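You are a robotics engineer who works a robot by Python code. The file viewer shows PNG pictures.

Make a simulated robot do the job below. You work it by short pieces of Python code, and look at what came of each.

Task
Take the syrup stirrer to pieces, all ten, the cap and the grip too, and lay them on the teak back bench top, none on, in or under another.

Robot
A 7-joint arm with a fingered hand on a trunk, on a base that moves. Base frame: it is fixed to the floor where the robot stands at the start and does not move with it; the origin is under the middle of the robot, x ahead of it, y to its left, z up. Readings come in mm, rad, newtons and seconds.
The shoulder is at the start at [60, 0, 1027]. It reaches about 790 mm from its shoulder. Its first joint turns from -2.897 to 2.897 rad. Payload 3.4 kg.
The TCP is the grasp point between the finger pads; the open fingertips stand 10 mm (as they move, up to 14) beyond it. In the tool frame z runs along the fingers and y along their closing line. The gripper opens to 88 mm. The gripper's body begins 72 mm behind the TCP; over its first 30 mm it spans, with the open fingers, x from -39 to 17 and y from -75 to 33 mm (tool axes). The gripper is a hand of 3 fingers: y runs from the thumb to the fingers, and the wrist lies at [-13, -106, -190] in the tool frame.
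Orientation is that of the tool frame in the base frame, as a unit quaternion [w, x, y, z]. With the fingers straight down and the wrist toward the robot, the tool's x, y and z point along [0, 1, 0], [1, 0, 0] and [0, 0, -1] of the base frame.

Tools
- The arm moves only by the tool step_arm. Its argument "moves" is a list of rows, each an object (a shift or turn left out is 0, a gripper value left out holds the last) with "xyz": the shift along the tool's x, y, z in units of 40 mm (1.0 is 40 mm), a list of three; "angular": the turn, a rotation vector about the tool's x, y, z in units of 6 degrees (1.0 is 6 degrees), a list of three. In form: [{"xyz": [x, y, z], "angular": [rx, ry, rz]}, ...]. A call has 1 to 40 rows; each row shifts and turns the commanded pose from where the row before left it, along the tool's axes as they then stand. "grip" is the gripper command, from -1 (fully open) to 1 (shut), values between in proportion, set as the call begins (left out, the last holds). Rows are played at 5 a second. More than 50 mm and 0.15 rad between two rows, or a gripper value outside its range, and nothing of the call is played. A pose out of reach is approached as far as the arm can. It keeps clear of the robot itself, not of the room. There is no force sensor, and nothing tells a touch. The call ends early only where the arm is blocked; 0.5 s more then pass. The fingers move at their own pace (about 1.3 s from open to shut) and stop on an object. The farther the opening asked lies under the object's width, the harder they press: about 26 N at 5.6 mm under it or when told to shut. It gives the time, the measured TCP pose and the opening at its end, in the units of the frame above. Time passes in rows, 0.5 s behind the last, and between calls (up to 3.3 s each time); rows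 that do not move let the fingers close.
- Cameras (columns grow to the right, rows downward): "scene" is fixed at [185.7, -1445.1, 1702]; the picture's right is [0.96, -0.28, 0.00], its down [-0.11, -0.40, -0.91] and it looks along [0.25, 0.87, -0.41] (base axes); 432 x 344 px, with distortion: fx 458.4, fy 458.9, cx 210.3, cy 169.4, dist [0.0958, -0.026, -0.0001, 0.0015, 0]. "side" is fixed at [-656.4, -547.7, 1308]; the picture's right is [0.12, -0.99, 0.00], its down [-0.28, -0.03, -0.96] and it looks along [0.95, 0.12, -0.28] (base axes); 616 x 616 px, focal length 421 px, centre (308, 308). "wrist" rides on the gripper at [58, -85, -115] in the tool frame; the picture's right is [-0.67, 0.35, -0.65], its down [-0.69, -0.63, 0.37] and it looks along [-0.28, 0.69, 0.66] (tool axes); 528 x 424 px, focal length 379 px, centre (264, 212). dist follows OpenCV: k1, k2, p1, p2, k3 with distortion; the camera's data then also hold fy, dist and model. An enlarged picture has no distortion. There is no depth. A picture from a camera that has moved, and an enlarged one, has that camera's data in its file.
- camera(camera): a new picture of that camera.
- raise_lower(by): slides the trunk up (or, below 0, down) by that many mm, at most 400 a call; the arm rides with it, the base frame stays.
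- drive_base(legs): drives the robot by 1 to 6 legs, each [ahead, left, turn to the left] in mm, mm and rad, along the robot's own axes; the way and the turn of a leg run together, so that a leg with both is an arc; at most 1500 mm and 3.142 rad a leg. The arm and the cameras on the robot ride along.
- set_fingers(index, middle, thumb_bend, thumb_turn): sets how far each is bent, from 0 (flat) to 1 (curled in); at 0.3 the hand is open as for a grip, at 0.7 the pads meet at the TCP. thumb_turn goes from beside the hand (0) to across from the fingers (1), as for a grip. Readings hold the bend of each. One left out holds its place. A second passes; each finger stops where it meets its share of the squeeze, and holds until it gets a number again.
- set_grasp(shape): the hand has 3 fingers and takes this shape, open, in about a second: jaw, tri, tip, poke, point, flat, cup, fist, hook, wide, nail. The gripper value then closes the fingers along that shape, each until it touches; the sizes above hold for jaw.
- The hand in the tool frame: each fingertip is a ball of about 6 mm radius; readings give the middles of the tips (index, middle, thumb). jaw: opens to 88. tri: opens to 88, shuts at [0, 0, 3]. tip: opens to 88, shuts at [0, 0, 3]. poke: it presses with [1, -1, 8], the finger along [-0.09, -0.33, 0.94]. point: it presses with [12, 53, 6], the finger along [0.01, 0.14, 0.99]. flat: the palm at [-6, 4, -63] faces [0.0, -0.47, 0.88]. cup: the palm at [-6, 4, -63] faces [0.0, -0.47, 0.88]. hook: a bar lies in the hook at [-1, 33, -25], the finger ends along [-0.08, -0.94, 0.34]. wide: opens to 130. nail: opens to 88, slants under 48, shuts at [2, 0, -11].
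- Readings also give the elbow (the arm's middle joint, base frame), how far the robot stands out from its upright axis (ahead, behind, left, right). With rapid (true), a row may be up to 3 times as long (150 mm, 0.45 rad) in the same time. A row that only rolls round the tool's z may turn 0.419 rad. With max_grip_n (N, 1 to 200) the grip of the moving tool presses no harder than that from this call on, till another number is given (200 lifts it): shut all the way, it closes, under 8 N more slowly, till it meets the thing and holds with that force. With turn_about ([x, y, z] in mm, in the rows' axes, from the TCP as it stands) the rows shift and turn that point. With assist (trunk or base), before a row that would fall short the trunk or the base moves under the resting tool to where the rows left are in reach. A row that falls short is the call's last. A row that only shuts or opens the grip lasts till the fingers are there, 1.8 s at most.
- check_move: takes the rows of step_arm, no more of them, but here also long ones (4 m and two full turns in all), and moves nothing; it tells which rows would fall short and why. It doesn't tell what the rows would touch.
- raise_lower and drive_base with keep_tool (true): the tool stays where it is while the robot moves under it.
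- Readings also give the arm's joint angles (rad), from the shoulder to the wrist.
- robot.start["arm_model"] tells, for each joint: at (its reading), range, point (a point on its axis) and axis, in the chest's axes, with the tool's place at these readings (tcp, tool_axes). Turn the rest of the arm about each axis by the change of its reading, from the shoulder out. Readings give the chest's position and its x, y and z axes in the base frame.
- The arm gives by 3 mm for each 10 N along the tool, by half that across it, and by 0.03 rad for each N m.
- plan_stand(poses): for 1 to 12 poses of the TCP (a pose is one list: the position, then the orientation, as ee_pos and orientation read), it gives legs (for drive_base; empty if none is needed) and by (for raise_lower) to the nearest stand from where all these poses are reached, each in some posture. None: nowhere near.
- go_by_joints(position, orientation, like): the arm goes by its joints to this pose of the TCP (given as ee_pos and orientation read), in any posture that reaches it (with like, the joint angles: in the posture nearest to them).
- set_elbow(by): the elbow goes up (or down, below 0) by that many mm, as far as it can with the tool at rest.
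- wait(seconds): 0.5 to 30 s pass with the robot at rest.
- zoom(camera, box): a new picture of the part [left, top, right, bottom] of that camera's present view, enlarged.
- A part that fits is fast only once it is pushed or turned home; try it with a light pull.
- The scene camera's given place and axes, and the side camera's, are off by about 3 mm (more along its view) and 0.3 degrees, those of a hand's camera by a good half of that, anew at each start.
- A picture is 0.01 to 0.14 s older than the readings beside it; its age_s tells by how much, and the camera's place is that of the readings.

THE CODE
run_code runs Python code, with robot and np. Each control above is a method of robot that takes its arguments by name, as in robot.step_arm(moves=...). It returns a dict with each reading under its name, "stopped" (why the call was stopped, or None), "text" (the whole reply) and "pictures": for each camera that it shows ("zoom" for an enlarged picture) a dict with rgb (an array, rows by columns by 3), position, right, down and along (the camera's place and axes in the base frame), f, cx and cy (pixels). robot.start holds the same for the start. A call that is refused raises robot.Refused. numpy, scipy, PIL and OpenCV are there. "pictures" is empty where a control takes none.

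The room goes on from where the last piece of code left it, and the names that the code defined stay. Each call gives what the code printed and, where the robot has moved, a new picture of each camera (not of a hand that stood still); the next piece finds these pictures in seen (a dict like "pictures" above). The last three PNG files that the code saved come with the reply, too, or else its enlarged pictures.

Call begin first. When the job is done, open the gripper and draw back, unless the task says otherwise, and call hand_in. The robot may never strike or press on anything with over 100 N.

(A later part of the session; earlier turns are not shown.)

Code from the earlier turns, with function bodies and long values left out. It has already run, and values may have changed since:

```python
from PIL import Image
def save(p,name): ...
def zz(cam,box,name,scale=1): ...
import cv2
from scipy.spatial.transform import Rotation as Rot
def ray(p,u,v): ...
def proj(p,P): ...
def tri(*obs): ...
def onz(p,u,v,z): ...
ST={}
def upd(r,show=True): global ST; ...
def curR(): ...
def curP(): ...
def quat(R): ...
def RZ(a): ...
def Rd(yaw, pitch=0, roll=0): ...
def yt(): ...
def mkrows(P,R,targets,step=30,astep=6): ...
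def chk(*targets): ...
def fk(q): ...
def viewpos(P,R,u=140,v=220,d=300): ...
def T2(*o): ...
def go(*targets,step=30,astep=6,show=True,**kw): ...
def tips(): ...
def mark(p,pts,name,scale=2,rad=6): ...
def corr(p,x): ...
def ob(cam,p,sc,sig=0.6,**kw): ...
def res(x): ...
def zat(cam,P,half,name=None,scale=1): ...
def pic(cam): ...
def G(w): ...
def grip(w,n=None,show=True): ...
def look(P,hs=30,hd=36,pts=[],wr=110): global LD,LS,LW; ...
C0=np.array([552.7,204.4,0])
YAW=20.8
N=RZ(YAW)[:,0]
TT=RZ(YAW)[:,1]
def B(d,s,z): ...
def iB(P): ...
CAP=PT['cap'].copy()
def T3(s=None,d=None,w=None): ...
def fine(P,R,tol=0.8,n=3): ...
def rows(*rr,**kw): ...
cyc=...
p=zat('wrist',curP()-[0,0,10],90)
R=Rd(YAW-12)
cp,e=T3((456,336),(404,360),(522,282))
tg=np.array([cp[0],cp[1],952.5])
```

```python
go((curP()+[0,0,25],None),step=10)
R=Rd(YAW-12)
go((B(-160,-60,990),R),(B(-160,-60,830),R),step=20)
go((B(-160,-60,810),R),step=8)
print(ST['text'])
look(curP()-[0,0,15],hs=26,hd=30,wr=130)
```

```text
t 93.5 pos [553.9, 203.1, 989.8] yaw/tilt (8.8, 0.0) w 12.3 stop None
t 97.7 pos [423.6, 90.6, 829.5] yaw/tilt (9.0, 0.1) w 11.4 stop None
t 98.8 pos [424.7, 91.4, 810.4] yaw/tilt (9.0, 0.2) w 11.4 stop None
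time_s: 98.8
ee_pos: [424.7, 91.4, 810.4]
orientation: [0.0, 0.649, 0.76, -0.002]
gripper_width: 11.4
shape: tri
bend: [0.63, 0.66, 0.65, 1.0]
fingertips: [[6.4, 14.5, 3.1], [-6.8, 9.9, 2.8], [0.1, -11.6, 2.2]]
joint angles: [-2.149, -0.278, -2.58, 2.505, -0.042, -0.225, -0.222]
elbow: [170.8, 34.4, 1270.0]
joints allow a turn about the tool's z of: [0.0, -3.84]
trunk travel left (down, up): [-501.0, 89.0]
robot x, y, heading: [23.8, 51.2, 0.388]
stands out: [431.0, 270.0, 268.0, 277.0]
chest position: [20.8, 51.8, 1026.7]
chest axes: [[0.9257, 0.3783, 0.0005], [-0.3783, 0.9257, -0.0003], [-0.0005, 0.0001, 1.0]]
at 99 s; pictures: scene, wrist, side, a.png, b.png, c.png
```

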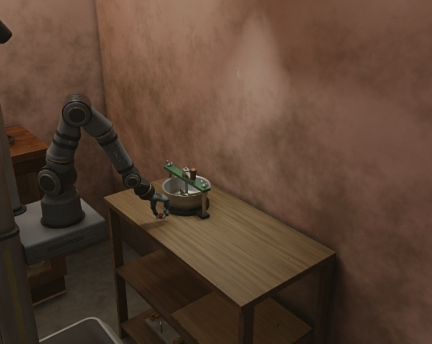

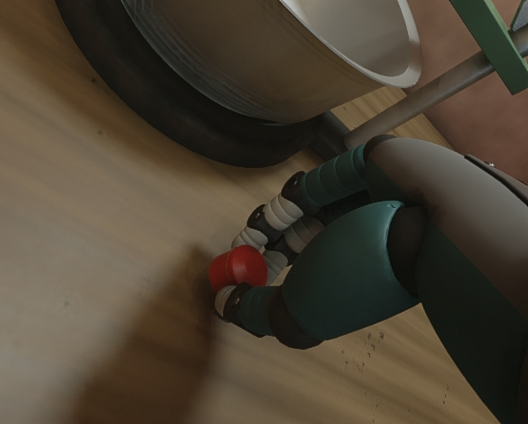

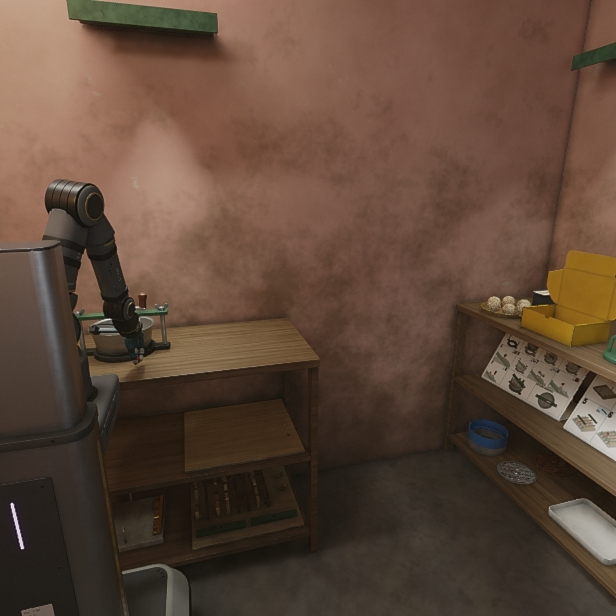

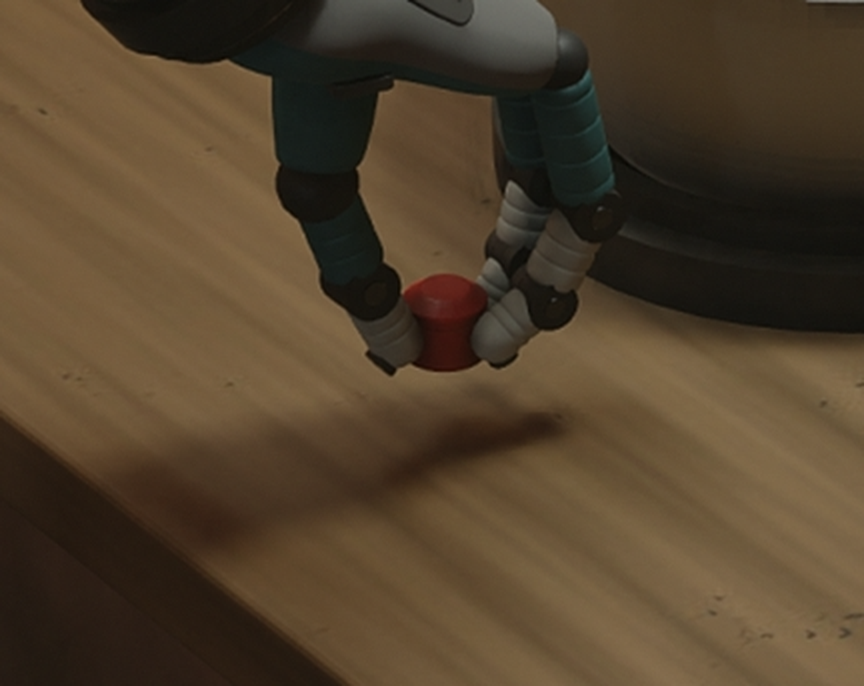

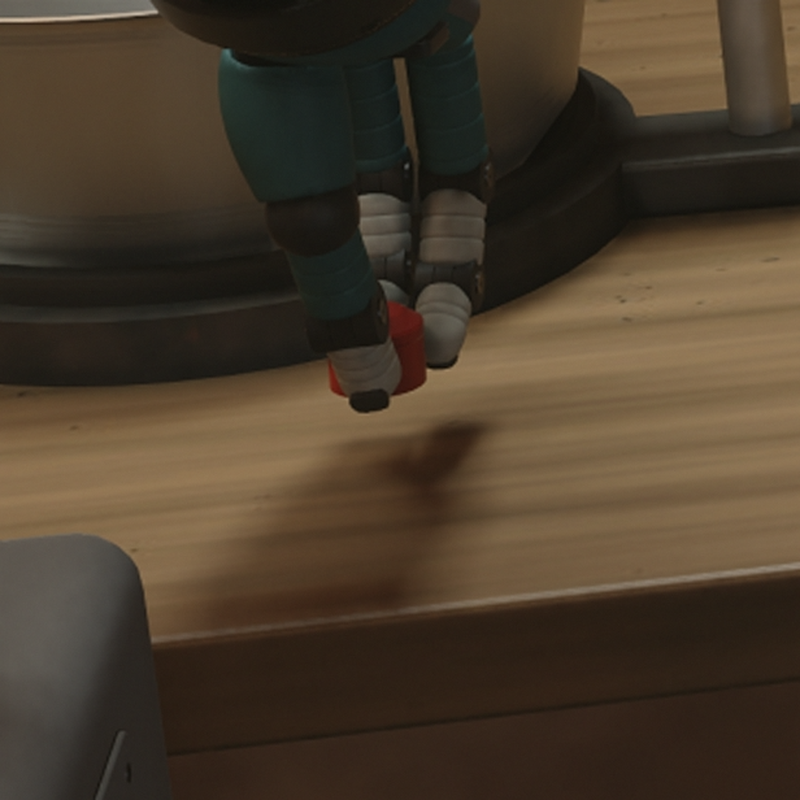

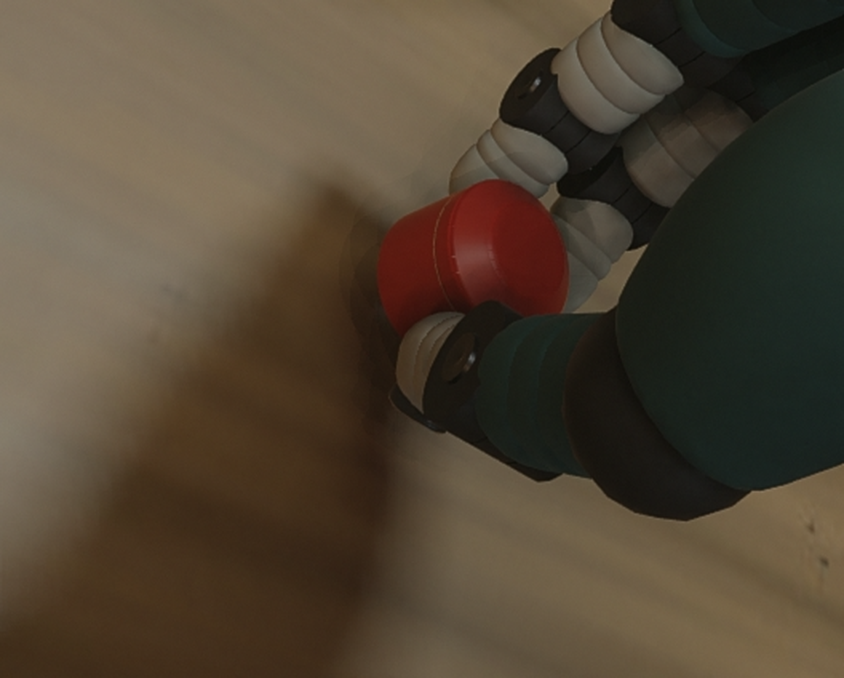

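```python
from scipy.ndimage import map_coordinates,gaussian_filter
def projN(p,Ps):
    d=Ps-p['position'];z=d@p['along']
    return p['cx']+p['f']*(d@p['right'])/z,p['cy']+p.get('fy',p['f'])*(d@p['down'])/z
def ortho(p,d0,d1,s0,s1,z,res=0.5):
    dd,ss=np.meshgrid(np.arange(d1,d0,-res),np.arange(s1,s0,-res),indexing='ij')
    Ps=C0+dd[...,None]*N+ss[...,None]*TT+np.array([0,0,z])
    u,v=projN(p,Ps)
    return cv2.remap(p['rgb'],u.astype('f4'),v.astype('f4'),cv2.INTER_CUBIC)
Q=B(-120,-190,779)
A=[zat('scene',Q,30),zat('side',Q,40),zat('wrist',Q,90)]
ims=[ortho(p,-170,-70,-240,-140,779,0.25) for p in A]
Image.fromarray(np.clip(np.hstack(ims)*1.6,0,255).astype('u1')).save('a.png')
```

```text
at 99 s; pictures: a.png
```

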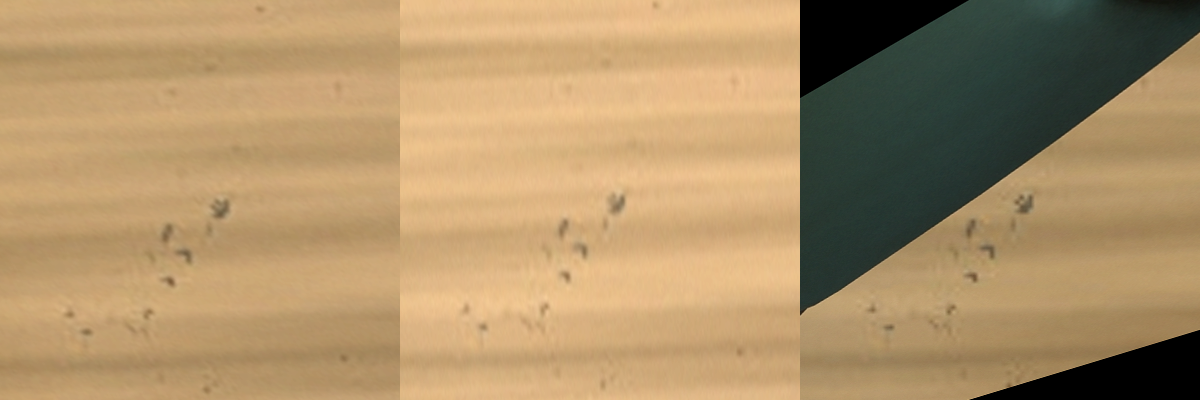

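```python
ZT=779.
go((curP()*[1,1,0]+[0,0,793],None),step=6)
go((curP()*[1,1,0]+[0,0,789.5],None),step=2)
p=zat('scene',curP(),16);mark(p,[],'a.png',1.5)
grip(26);grip(40)
go((curP()+[0,0,45],None),step=10)
p=zat('scene',curP()-[0,0,35],26);mark(p,[],'b.png',1.5)
```

```text
t 99.7 pos [425.0, 91.6, 793.8] yaw/tilt (9.0, 0.2) w 11.4 stop None
t 100.8 pos [425.5, 91.0, 789.5] yaw/tilt (9.0, 0.2) w 11.7 stop None
t 102.4 pos [425.5, 91.0, 789.2] yaw/tilt (9.0, 0.2) w 23.3 stop None
tips [[6.7, 16.3, 2.8], [-6.8, 14.9, 2.1], [1.2, -11.1, 1.0]] bend [0.6, 0.63, 0.61, 1.0]
t 103.7 pos [425.7, 91.0, 789.3] yaw/tilt (9.0, 0.1) w 41.1 stop None
tips [[6.9, 27.3, 2.1], [-8.7, 26.3, 3.9], [0.6, -27.0, 2.2]] bend [0.51, 0.52, 0.52, 1.0]
t 105.3 pos [425.6, 91.8, 834.4] yaw/tilt (8.9, 0.2) w 40.0 stop None
at 105 s; pictures: scene, wrist, side, a.png, b.png
```

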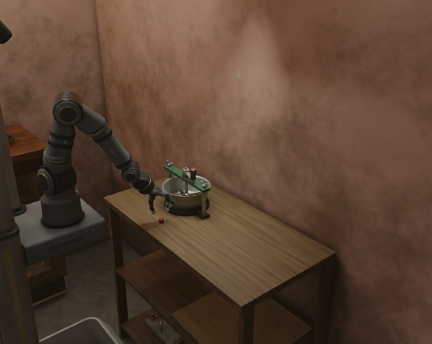

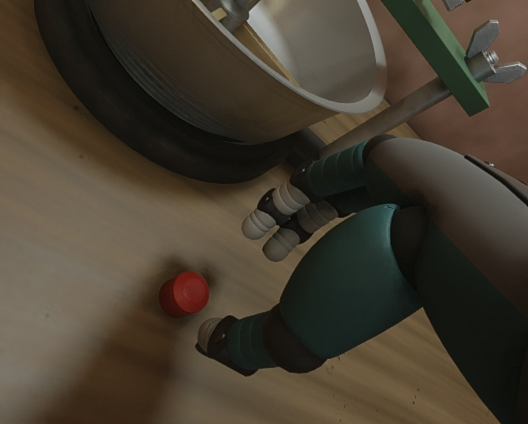

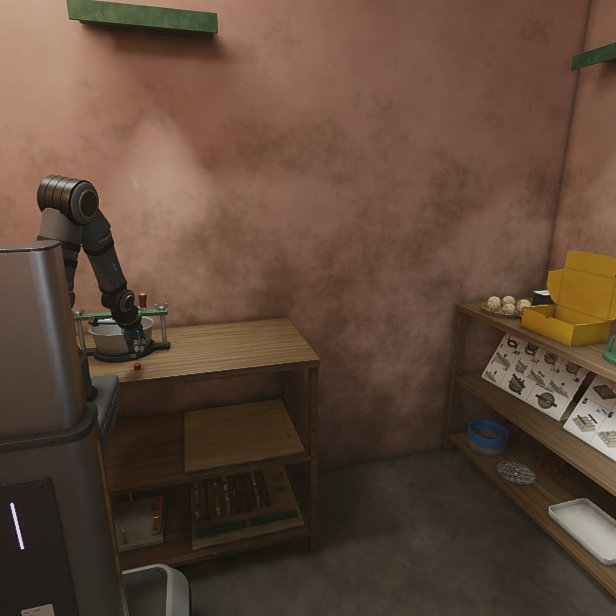

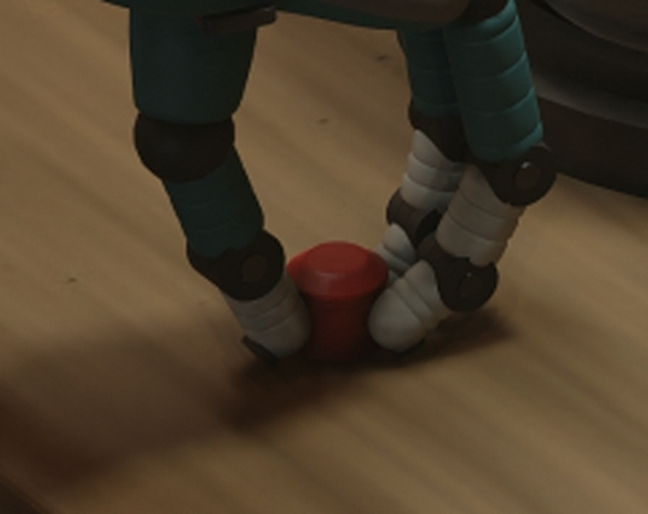

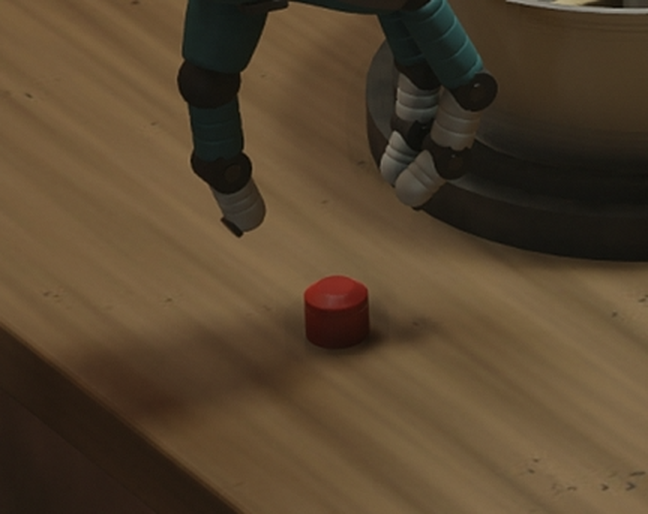

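```python
go((curP()*[1,1,0]+[0,0,1025],None),([566,131,1025],Rd(9)))
grip(50)
look(np.array([562,150,950.]),hs=26,hd=30,wr=120)
```

```text
t 108.4 pos [565.6, 128.3, 1023.1] yaw/tilt (8.9, 0.1) w 40.1 stop None
t 109.0 pos [565.5, 128.4, 1023.0] yaw/tilt (9.1, 0.2) w 48.2 stop None
tips [[7.1, 30.9, 3.7], [-6.3, 30.2, 2.9], [-0.5, -31.0, 1.5]] bend [0.47, 0.48, 0.49, 1.0]
at 109 s; pictures: scene, wrist, side, a.png, b.png, c.png
```

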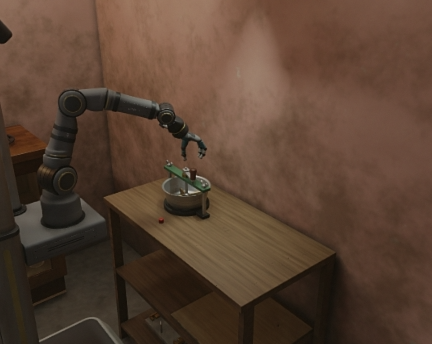

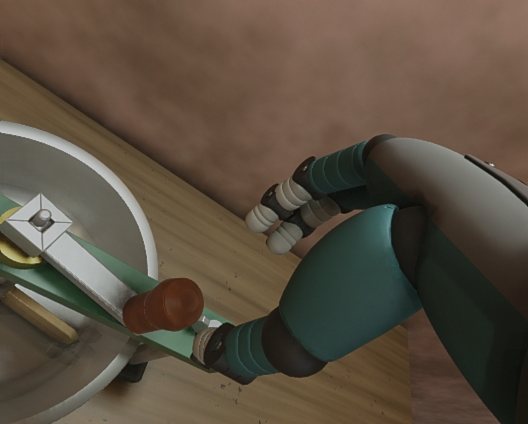

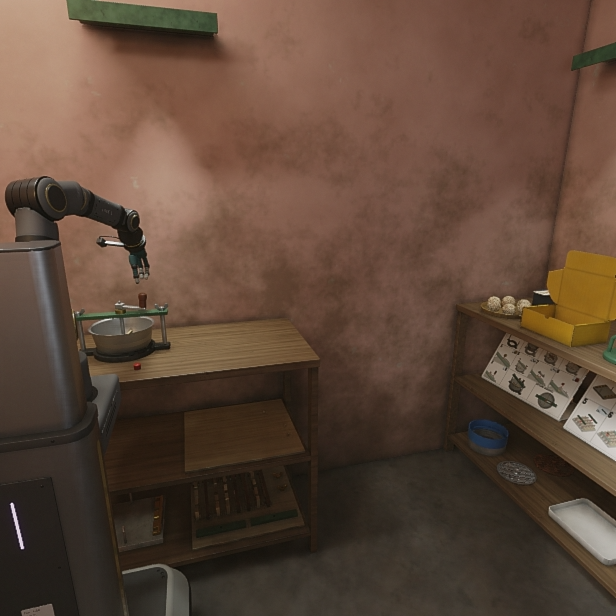

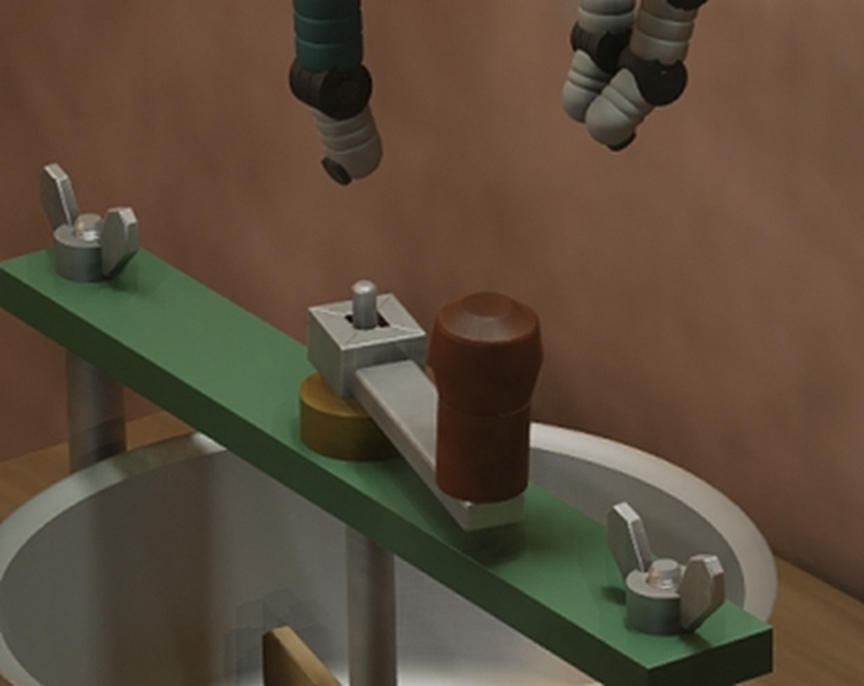

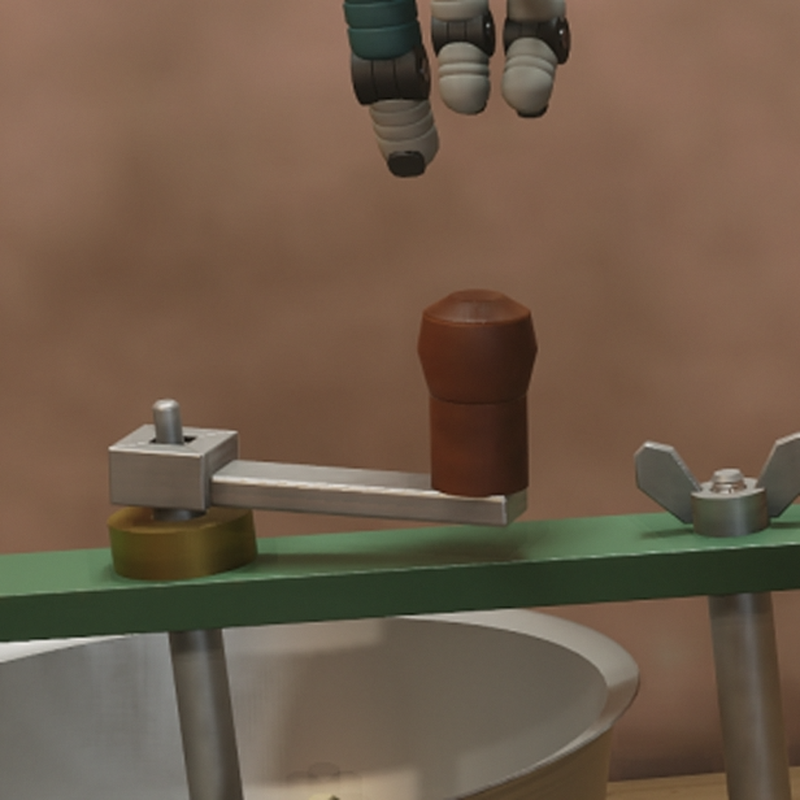

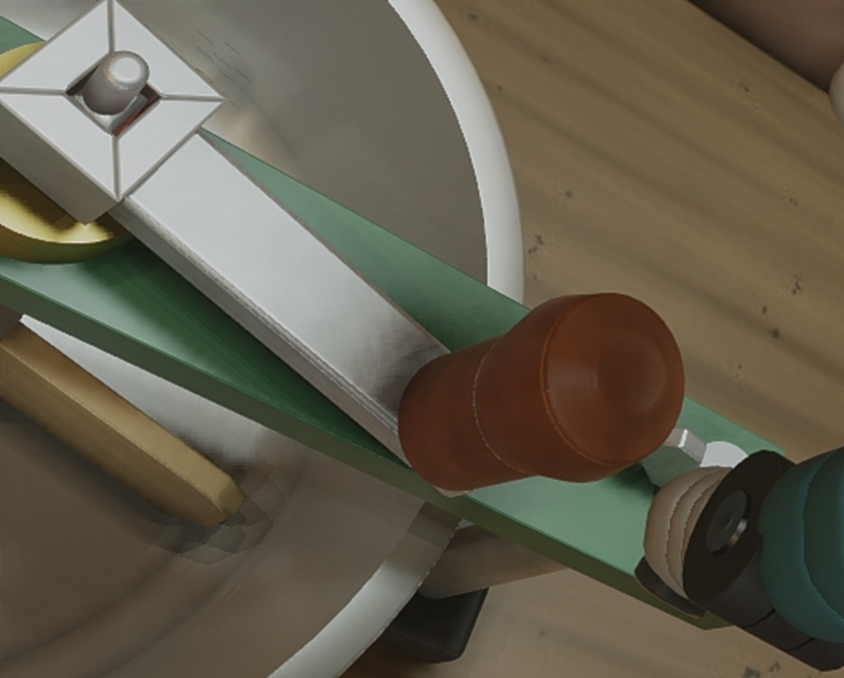

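```python
g,e=T3((489,304),(477,294),(632,372));print(g,e)
bt,e=T3((482,482),(480,485));print(bt,e)
pin,e=T3((364,284),(166,401),(128,69));print(pin,e)
nk=(g+bt)/2;print(nk)
R=Rd(9)
tg=np.array([nk[0],nk[1],953.])
go((tg+[0,0,30],R));go((tg,R),step=8);fine(tg,R,0.7,2)
grip(28);grip(0,18)
rows(*[(0.3,0,-2,0,0,0)]*6);print(ST['fingertips'])
p=zat('side',B(0,-35,940),22);mark(p,[],'a.png',1.4)
print(chk((curP(),curR()@Rot.from_euler('y',-8,degrees=True).as_matrix())))
print(curR())
```

```text
[565.9 129.7 976.3] [0.7, 0.7, 0.6]
[565.6 134.8 928.5] [0.4, 0.4]
[553.6 205.  950.5] [0.3, 0.3, 0.3]
[565.75 132.25 952.4 ]
t 109.9 pos [565.2, 133.1, 985.3] yaw/tilt (9.1, 0.2) w 48.3 stop None
t 111.4 pos [566.7, 130.9, 952.6] yaw/tilt (8.3, 0.3) w 48.3 stop None
fine [564.8 132.4 953.2] [-0.95  0.15  0.2 ] (9.4, 0.4)
t 114.2 pos [564.8, 132.3, 953.2] yaw/tilt (9.4, 0.4) w 24.1 stop None
tips [[7.2, 19.5, 4.2], [-7.9, 20.0, 2.6], [-0.1, -19.8, 3.0]] bend [0.57, 0.57, 0.59, 1.0]
t 115.9 pos [564.8, 132.7, 953.1] yaw/tilt (9.4, 0.4) w 12.2 stop None
tips [[8.1, 11.0, 4.4], [-8.6, 15.2, 2.9], [0.7, -13.2, 1.5]] bend [0.64, 0.62, 0.64, 1.0]
t 117.5 pos [563.7, 133.7, 963.2] yaw/tilt (9.4, 0.4) w 12.2 stop None
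[[8.1, 11.0, 4.4], [-6.7, 13.7, 3.1], [0.5, -13.4, 1.9]]
every row is in reach
fingertips at the last pose, as now bent (base frame): [[575.0, 144.0, 960.0], [580.0, 129.0, 963.0], [552.0, 132.0, 963.0]]
[[-0.16  0.99 -0.01]
 [ 0.99  0.16 -0.  ]
 [-0.   -0.01 -1.  ]]
at 117 s; pictures: scene, wrist, side, a.png
```

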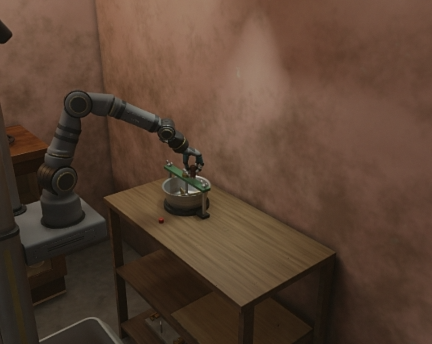

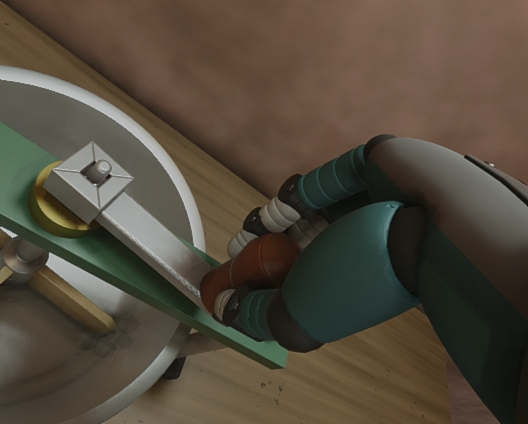

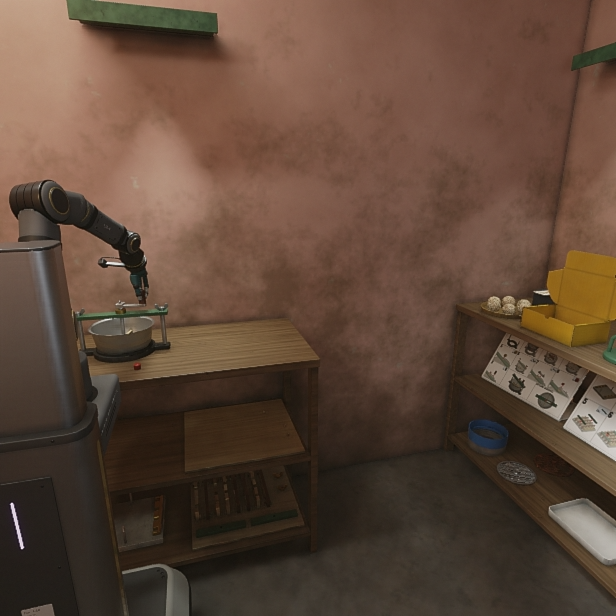

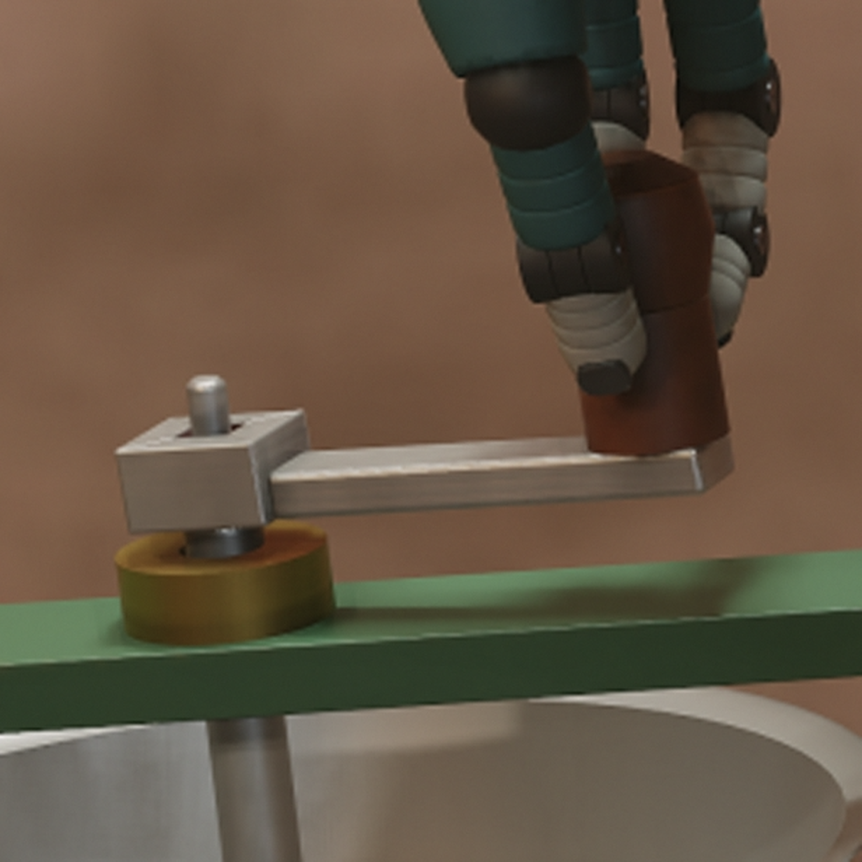

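```python
rows(*[(0,0,0,0,-1,0)]*3,turn_about=[72,0,28]);print(ST['fingertips'])
p=zat('side',B(0,-35,940),22);mark(p,[],'a.png',1.4)
rows(*[(0,0,0,0,-1,0)]*3,turn_about=[72,0,28]);print(ST['fingertips'])
p=zat('side',B(0,-35,940),22);mark(p,[],'b.png',1.4)
```

```text
t 118.6 pos [565.4, 135.0, 968.6] yaw/tilt (9.6, 3.1) w 12.0 stop None
[[6.6, 10.6, 3.0], [-6.7, 13.7, 3.1], [1.1, -13.2, 2.7]]
t 119.7 pos [565.6, 136.9, 970.3] yaw/tilt (9.3, 6.2) w 12.0 stop None
[[6.6, 10.6, 3.0], [-6.7, 13.7, 3.1], [1.1, -13.2, 2.7]]
at 120 s; pictures: scene, wrist, side, a.png, b.png
```

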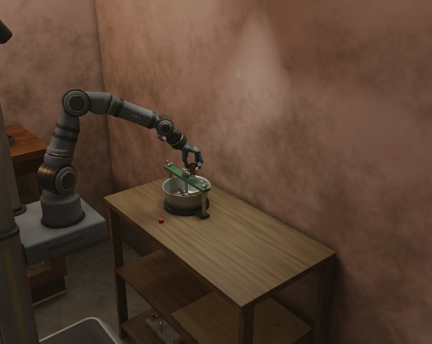

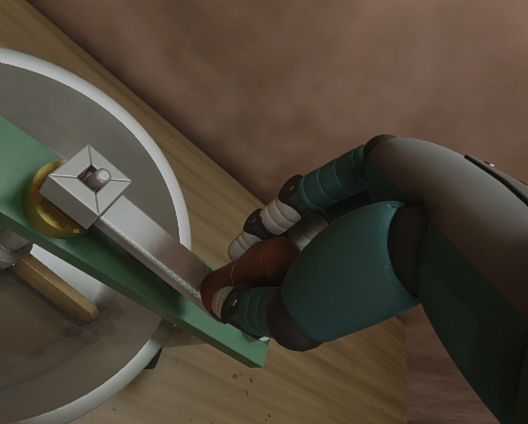

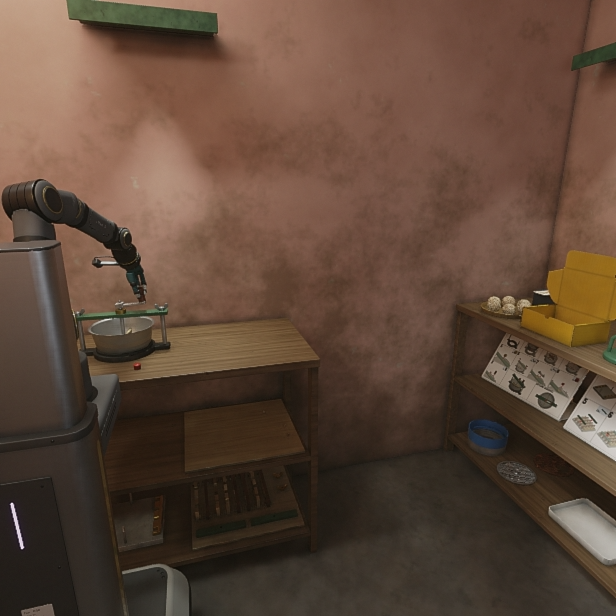

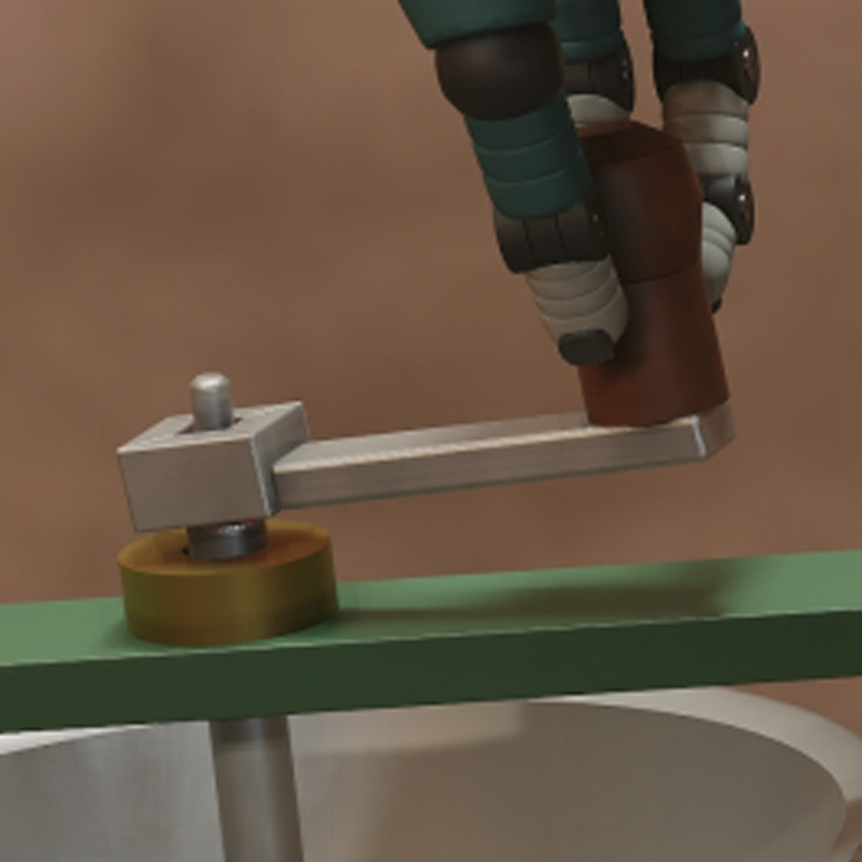

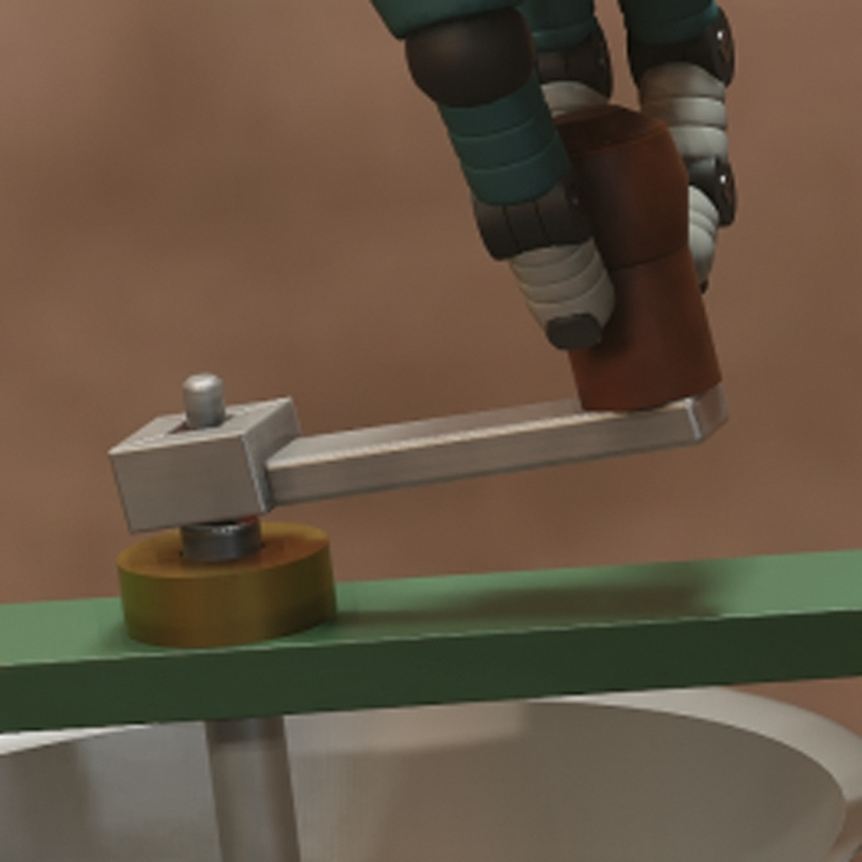

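```python
rows(*[(0,0,0,0,-1,0)]*3,turn_about=[72,0,28]);print(ST['fingertips'])
p=zat('side',B(0,-35,940),22);mark(p,[],'a.png',1.4)
rows(*[(0,0,0,0,-1,0)]*2,turn_about=[72,0,28]);print(ST['fingertips'])
p=zat('side',B(0,-35,940),22);mark(p,[],'b.png',1.4)
p=zat('wrist',B(0,0,935),55);mark(p,[],'c.png',1.6)
```

```text
t 121.0 pos [564.3, 139.0, 975.6] yaw/tilt (9.2, 8.9) w 11.9 stop None
[[6.6, 10.6, 3.0], [-6.7, 13.7, 3.1], [1.3, -12.8, 2.2]]
t 121.9 pos [563.5, 140.1, 978.2] yaw/tilt (9.3, 11.1) w 11.9 stop None
[[6.6, 9.7, 3.1], [-6.7, 13.7, 3.1], [-0.3, -13.5, 2.1]]
at 122 s; pictures: scene, wrist, side, a.png, b.png, c.png
```

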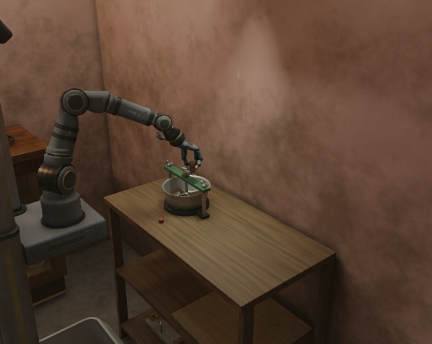

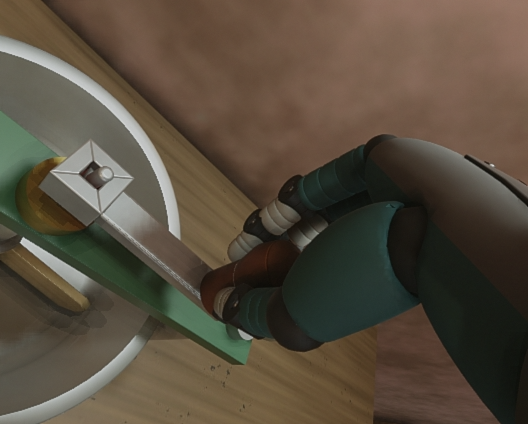

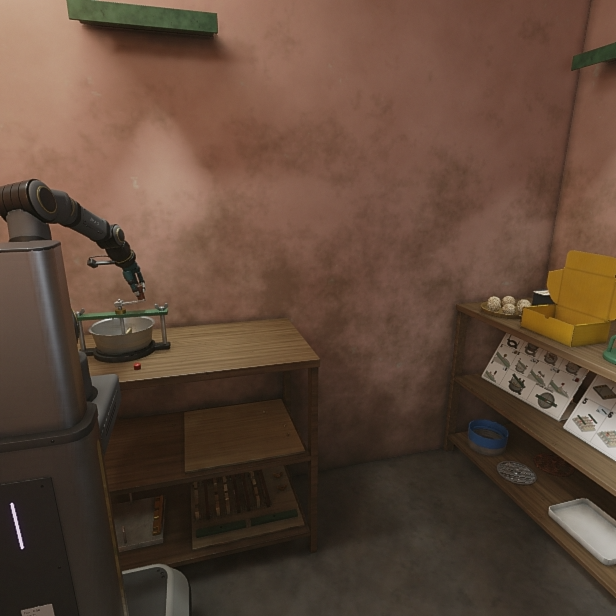

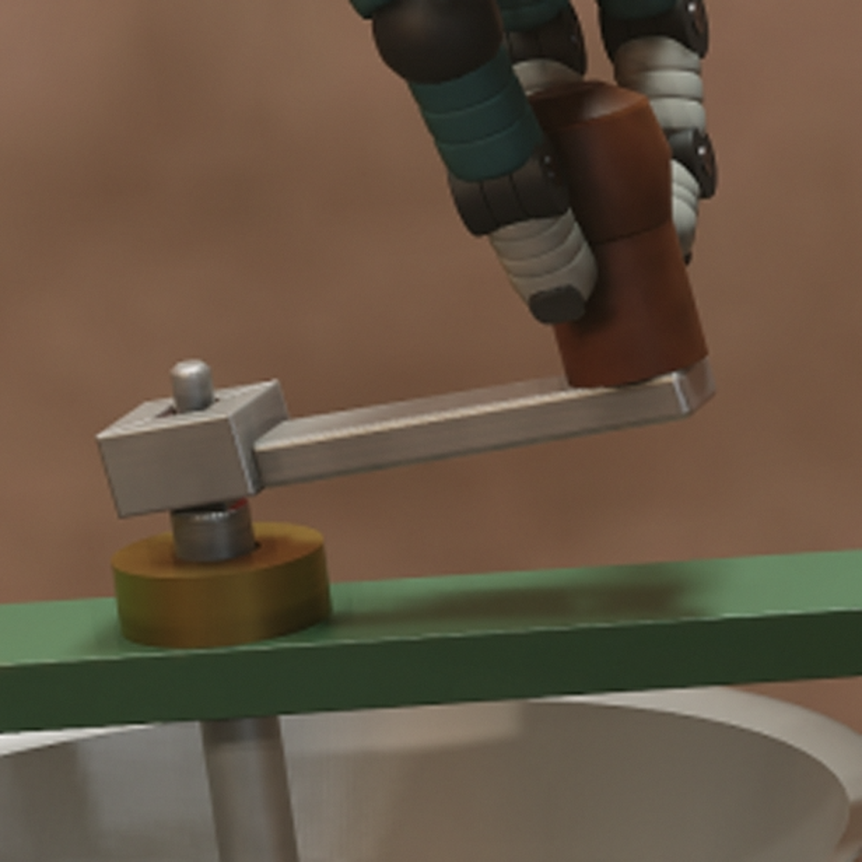

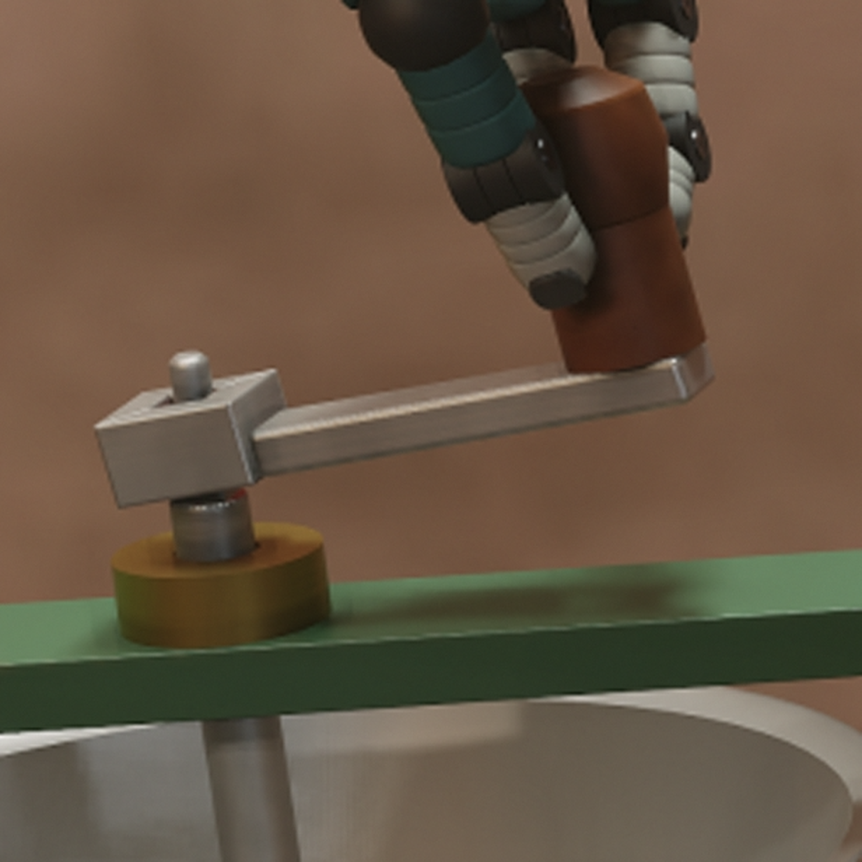

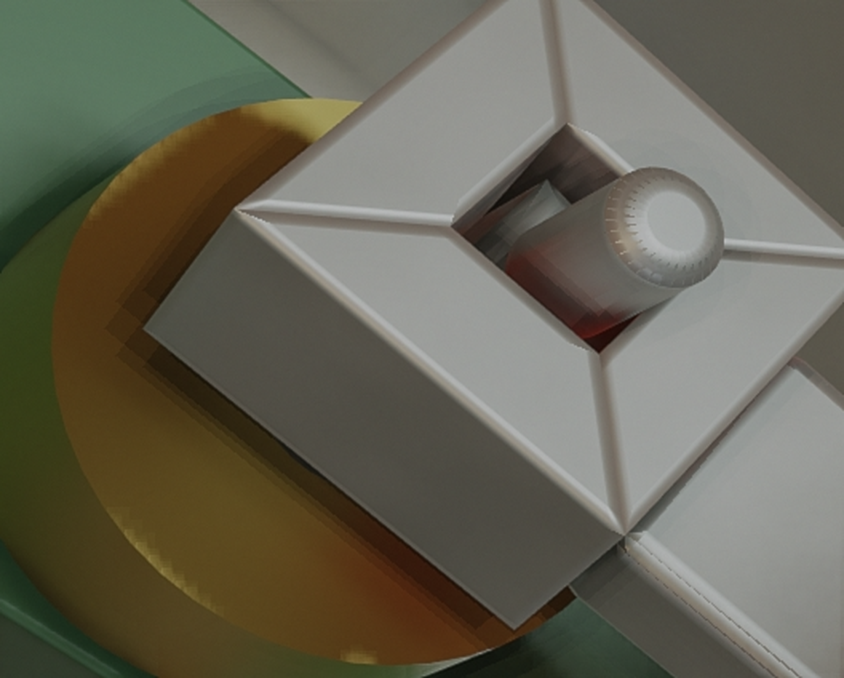

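```python
def up(dz,step=1.5,**kw): return go((curP()+[0,0,dz],None),step=step,**kw)
up(4);print(ST['fingertips'])
p=zat('side',B(0,-35,920),30);mark(p,[],'a.png',1.4)
up(4);print(ST['fingertips'])
p=zat('side',B(0,-35,920),30);mark(p,[],'b.png',1.4)
p=zat('scene',B(0,-20,890),30);mark(p,[],'c.png',2)
```

```text
t 123.1 pos [563.7, 140.6, 980.9] yaw/tilt (9.3, 11.1) w 12.6 stop None
[[6.6, 9.7, 3.1], [-7.0, 14.9, 2.5], [-0.3, -13.5, 2.1]]
t 123.9 pos [564.9, 140.9, 984.6] yaw/tilt (9.3, 11.2) w 12.7 stop None
[[8.1, 9.8, 2.9], [-6.0, 14.3, 3.2], [-0.3, -13.5, 2.1]]
at 124 s; pictures: scene, wrist, side, a.png, b.png, c.png
```

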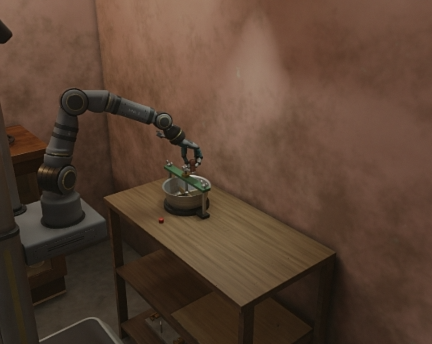

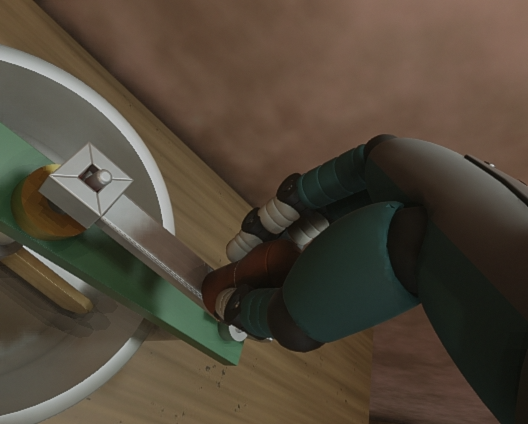

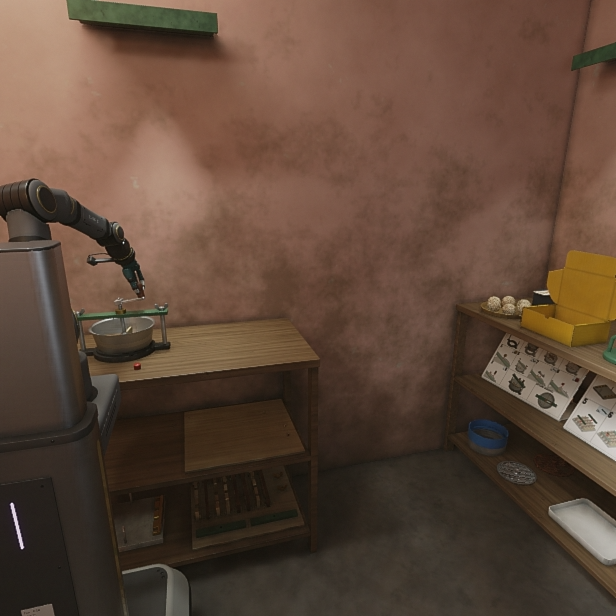

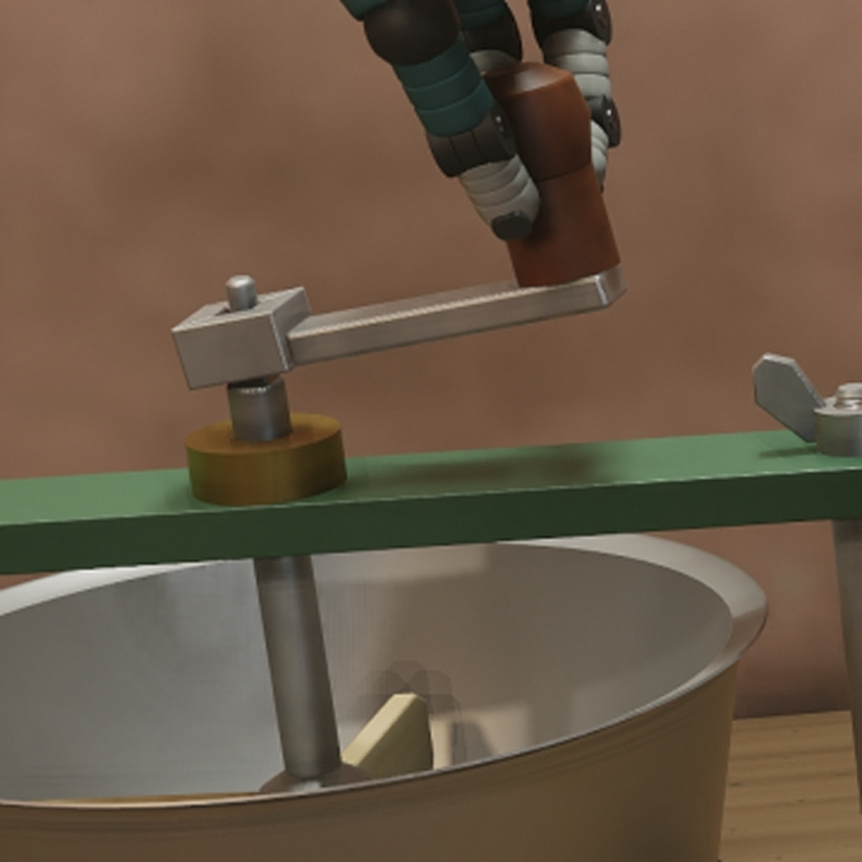

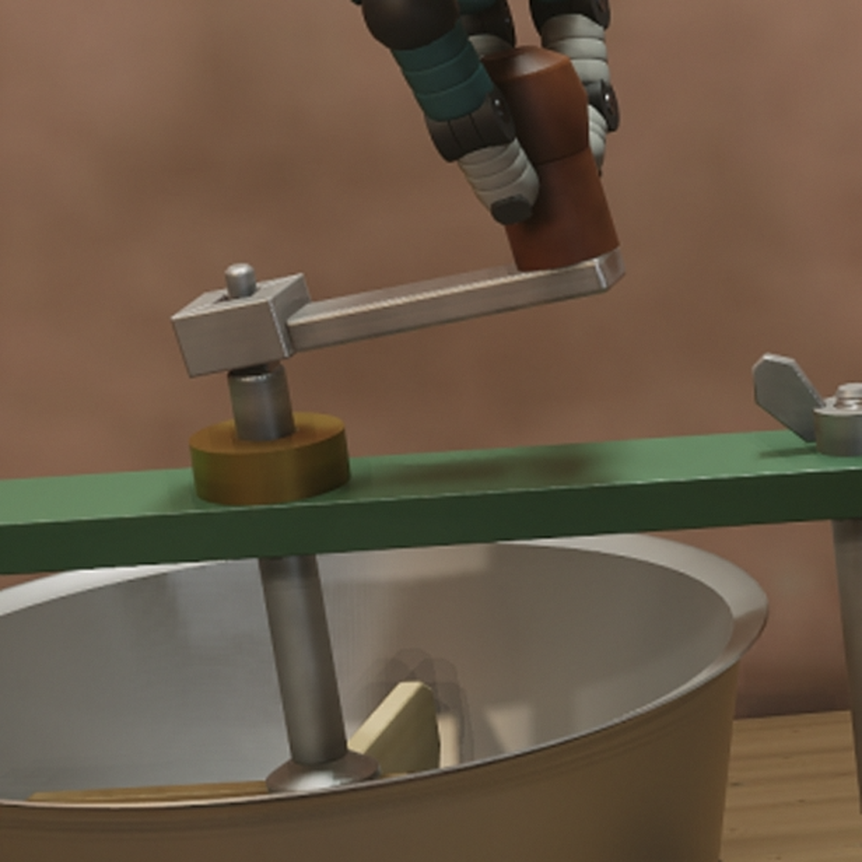

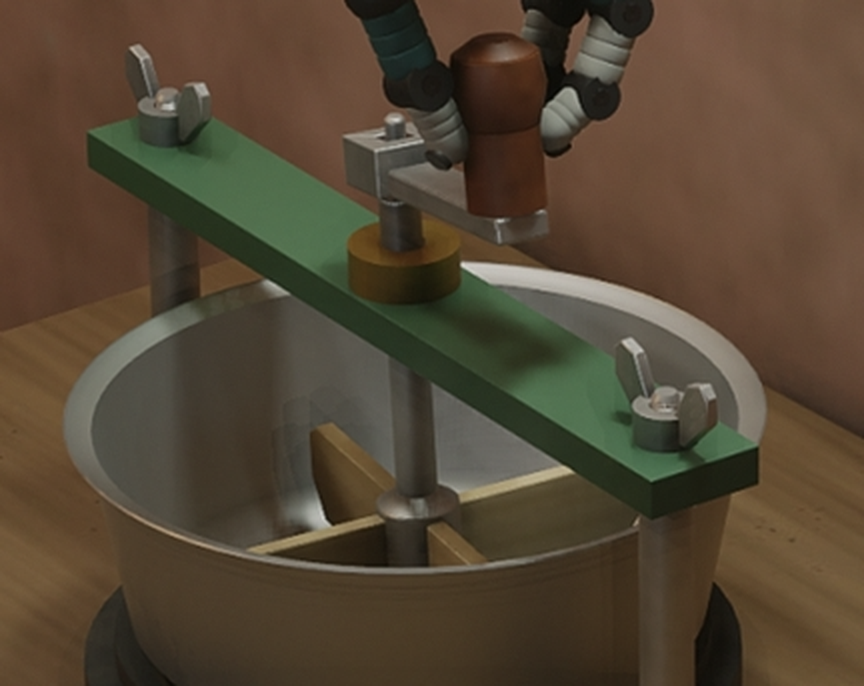

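```python
piv=curR().T@(B(0,0,912)-curP());print(piv)
rows(*[(0,0,0,0,-1,0)]*3,turn_about=piv.tolist());print(ST['fingertips'])
p=zat('side',B(0,-35,920),30);mark(p,[],'a.png',1.4)
rows(*[(0,0,0,0,-1,0)]*3,turn_about=piv.tolist());print(ST['fingertips'])
p=zat('side',B(0,-35,920),30);mark(p,[],'b.png',1.4)
p=zat('scene',B(0,-20,890),30);mark(p,[],'c.png',2)
```

```text
[77.52 -1.39 58.65]
t 124.9 pos [562.9, 143.3, 989.2] yaw/tilt (9.2, 13.9) w 10.7 stop None
[[9.3, 9.6, 3.0], [-7.8, 14.7, 2.9], [-0.3, -12.1, 1.9]]
t 126.0 pos [562.2, 147.9, 991.5] yaw/tilt (9.1, 17.1) w 9.8 stop None
[[7.9, 8.8, 2.8], [-7.3, 14.8, 3.4], [0.1, -10.8, 2.5]]
at 127 s; pictures: scene, wrist, side, a.png, b.png, c.png
```

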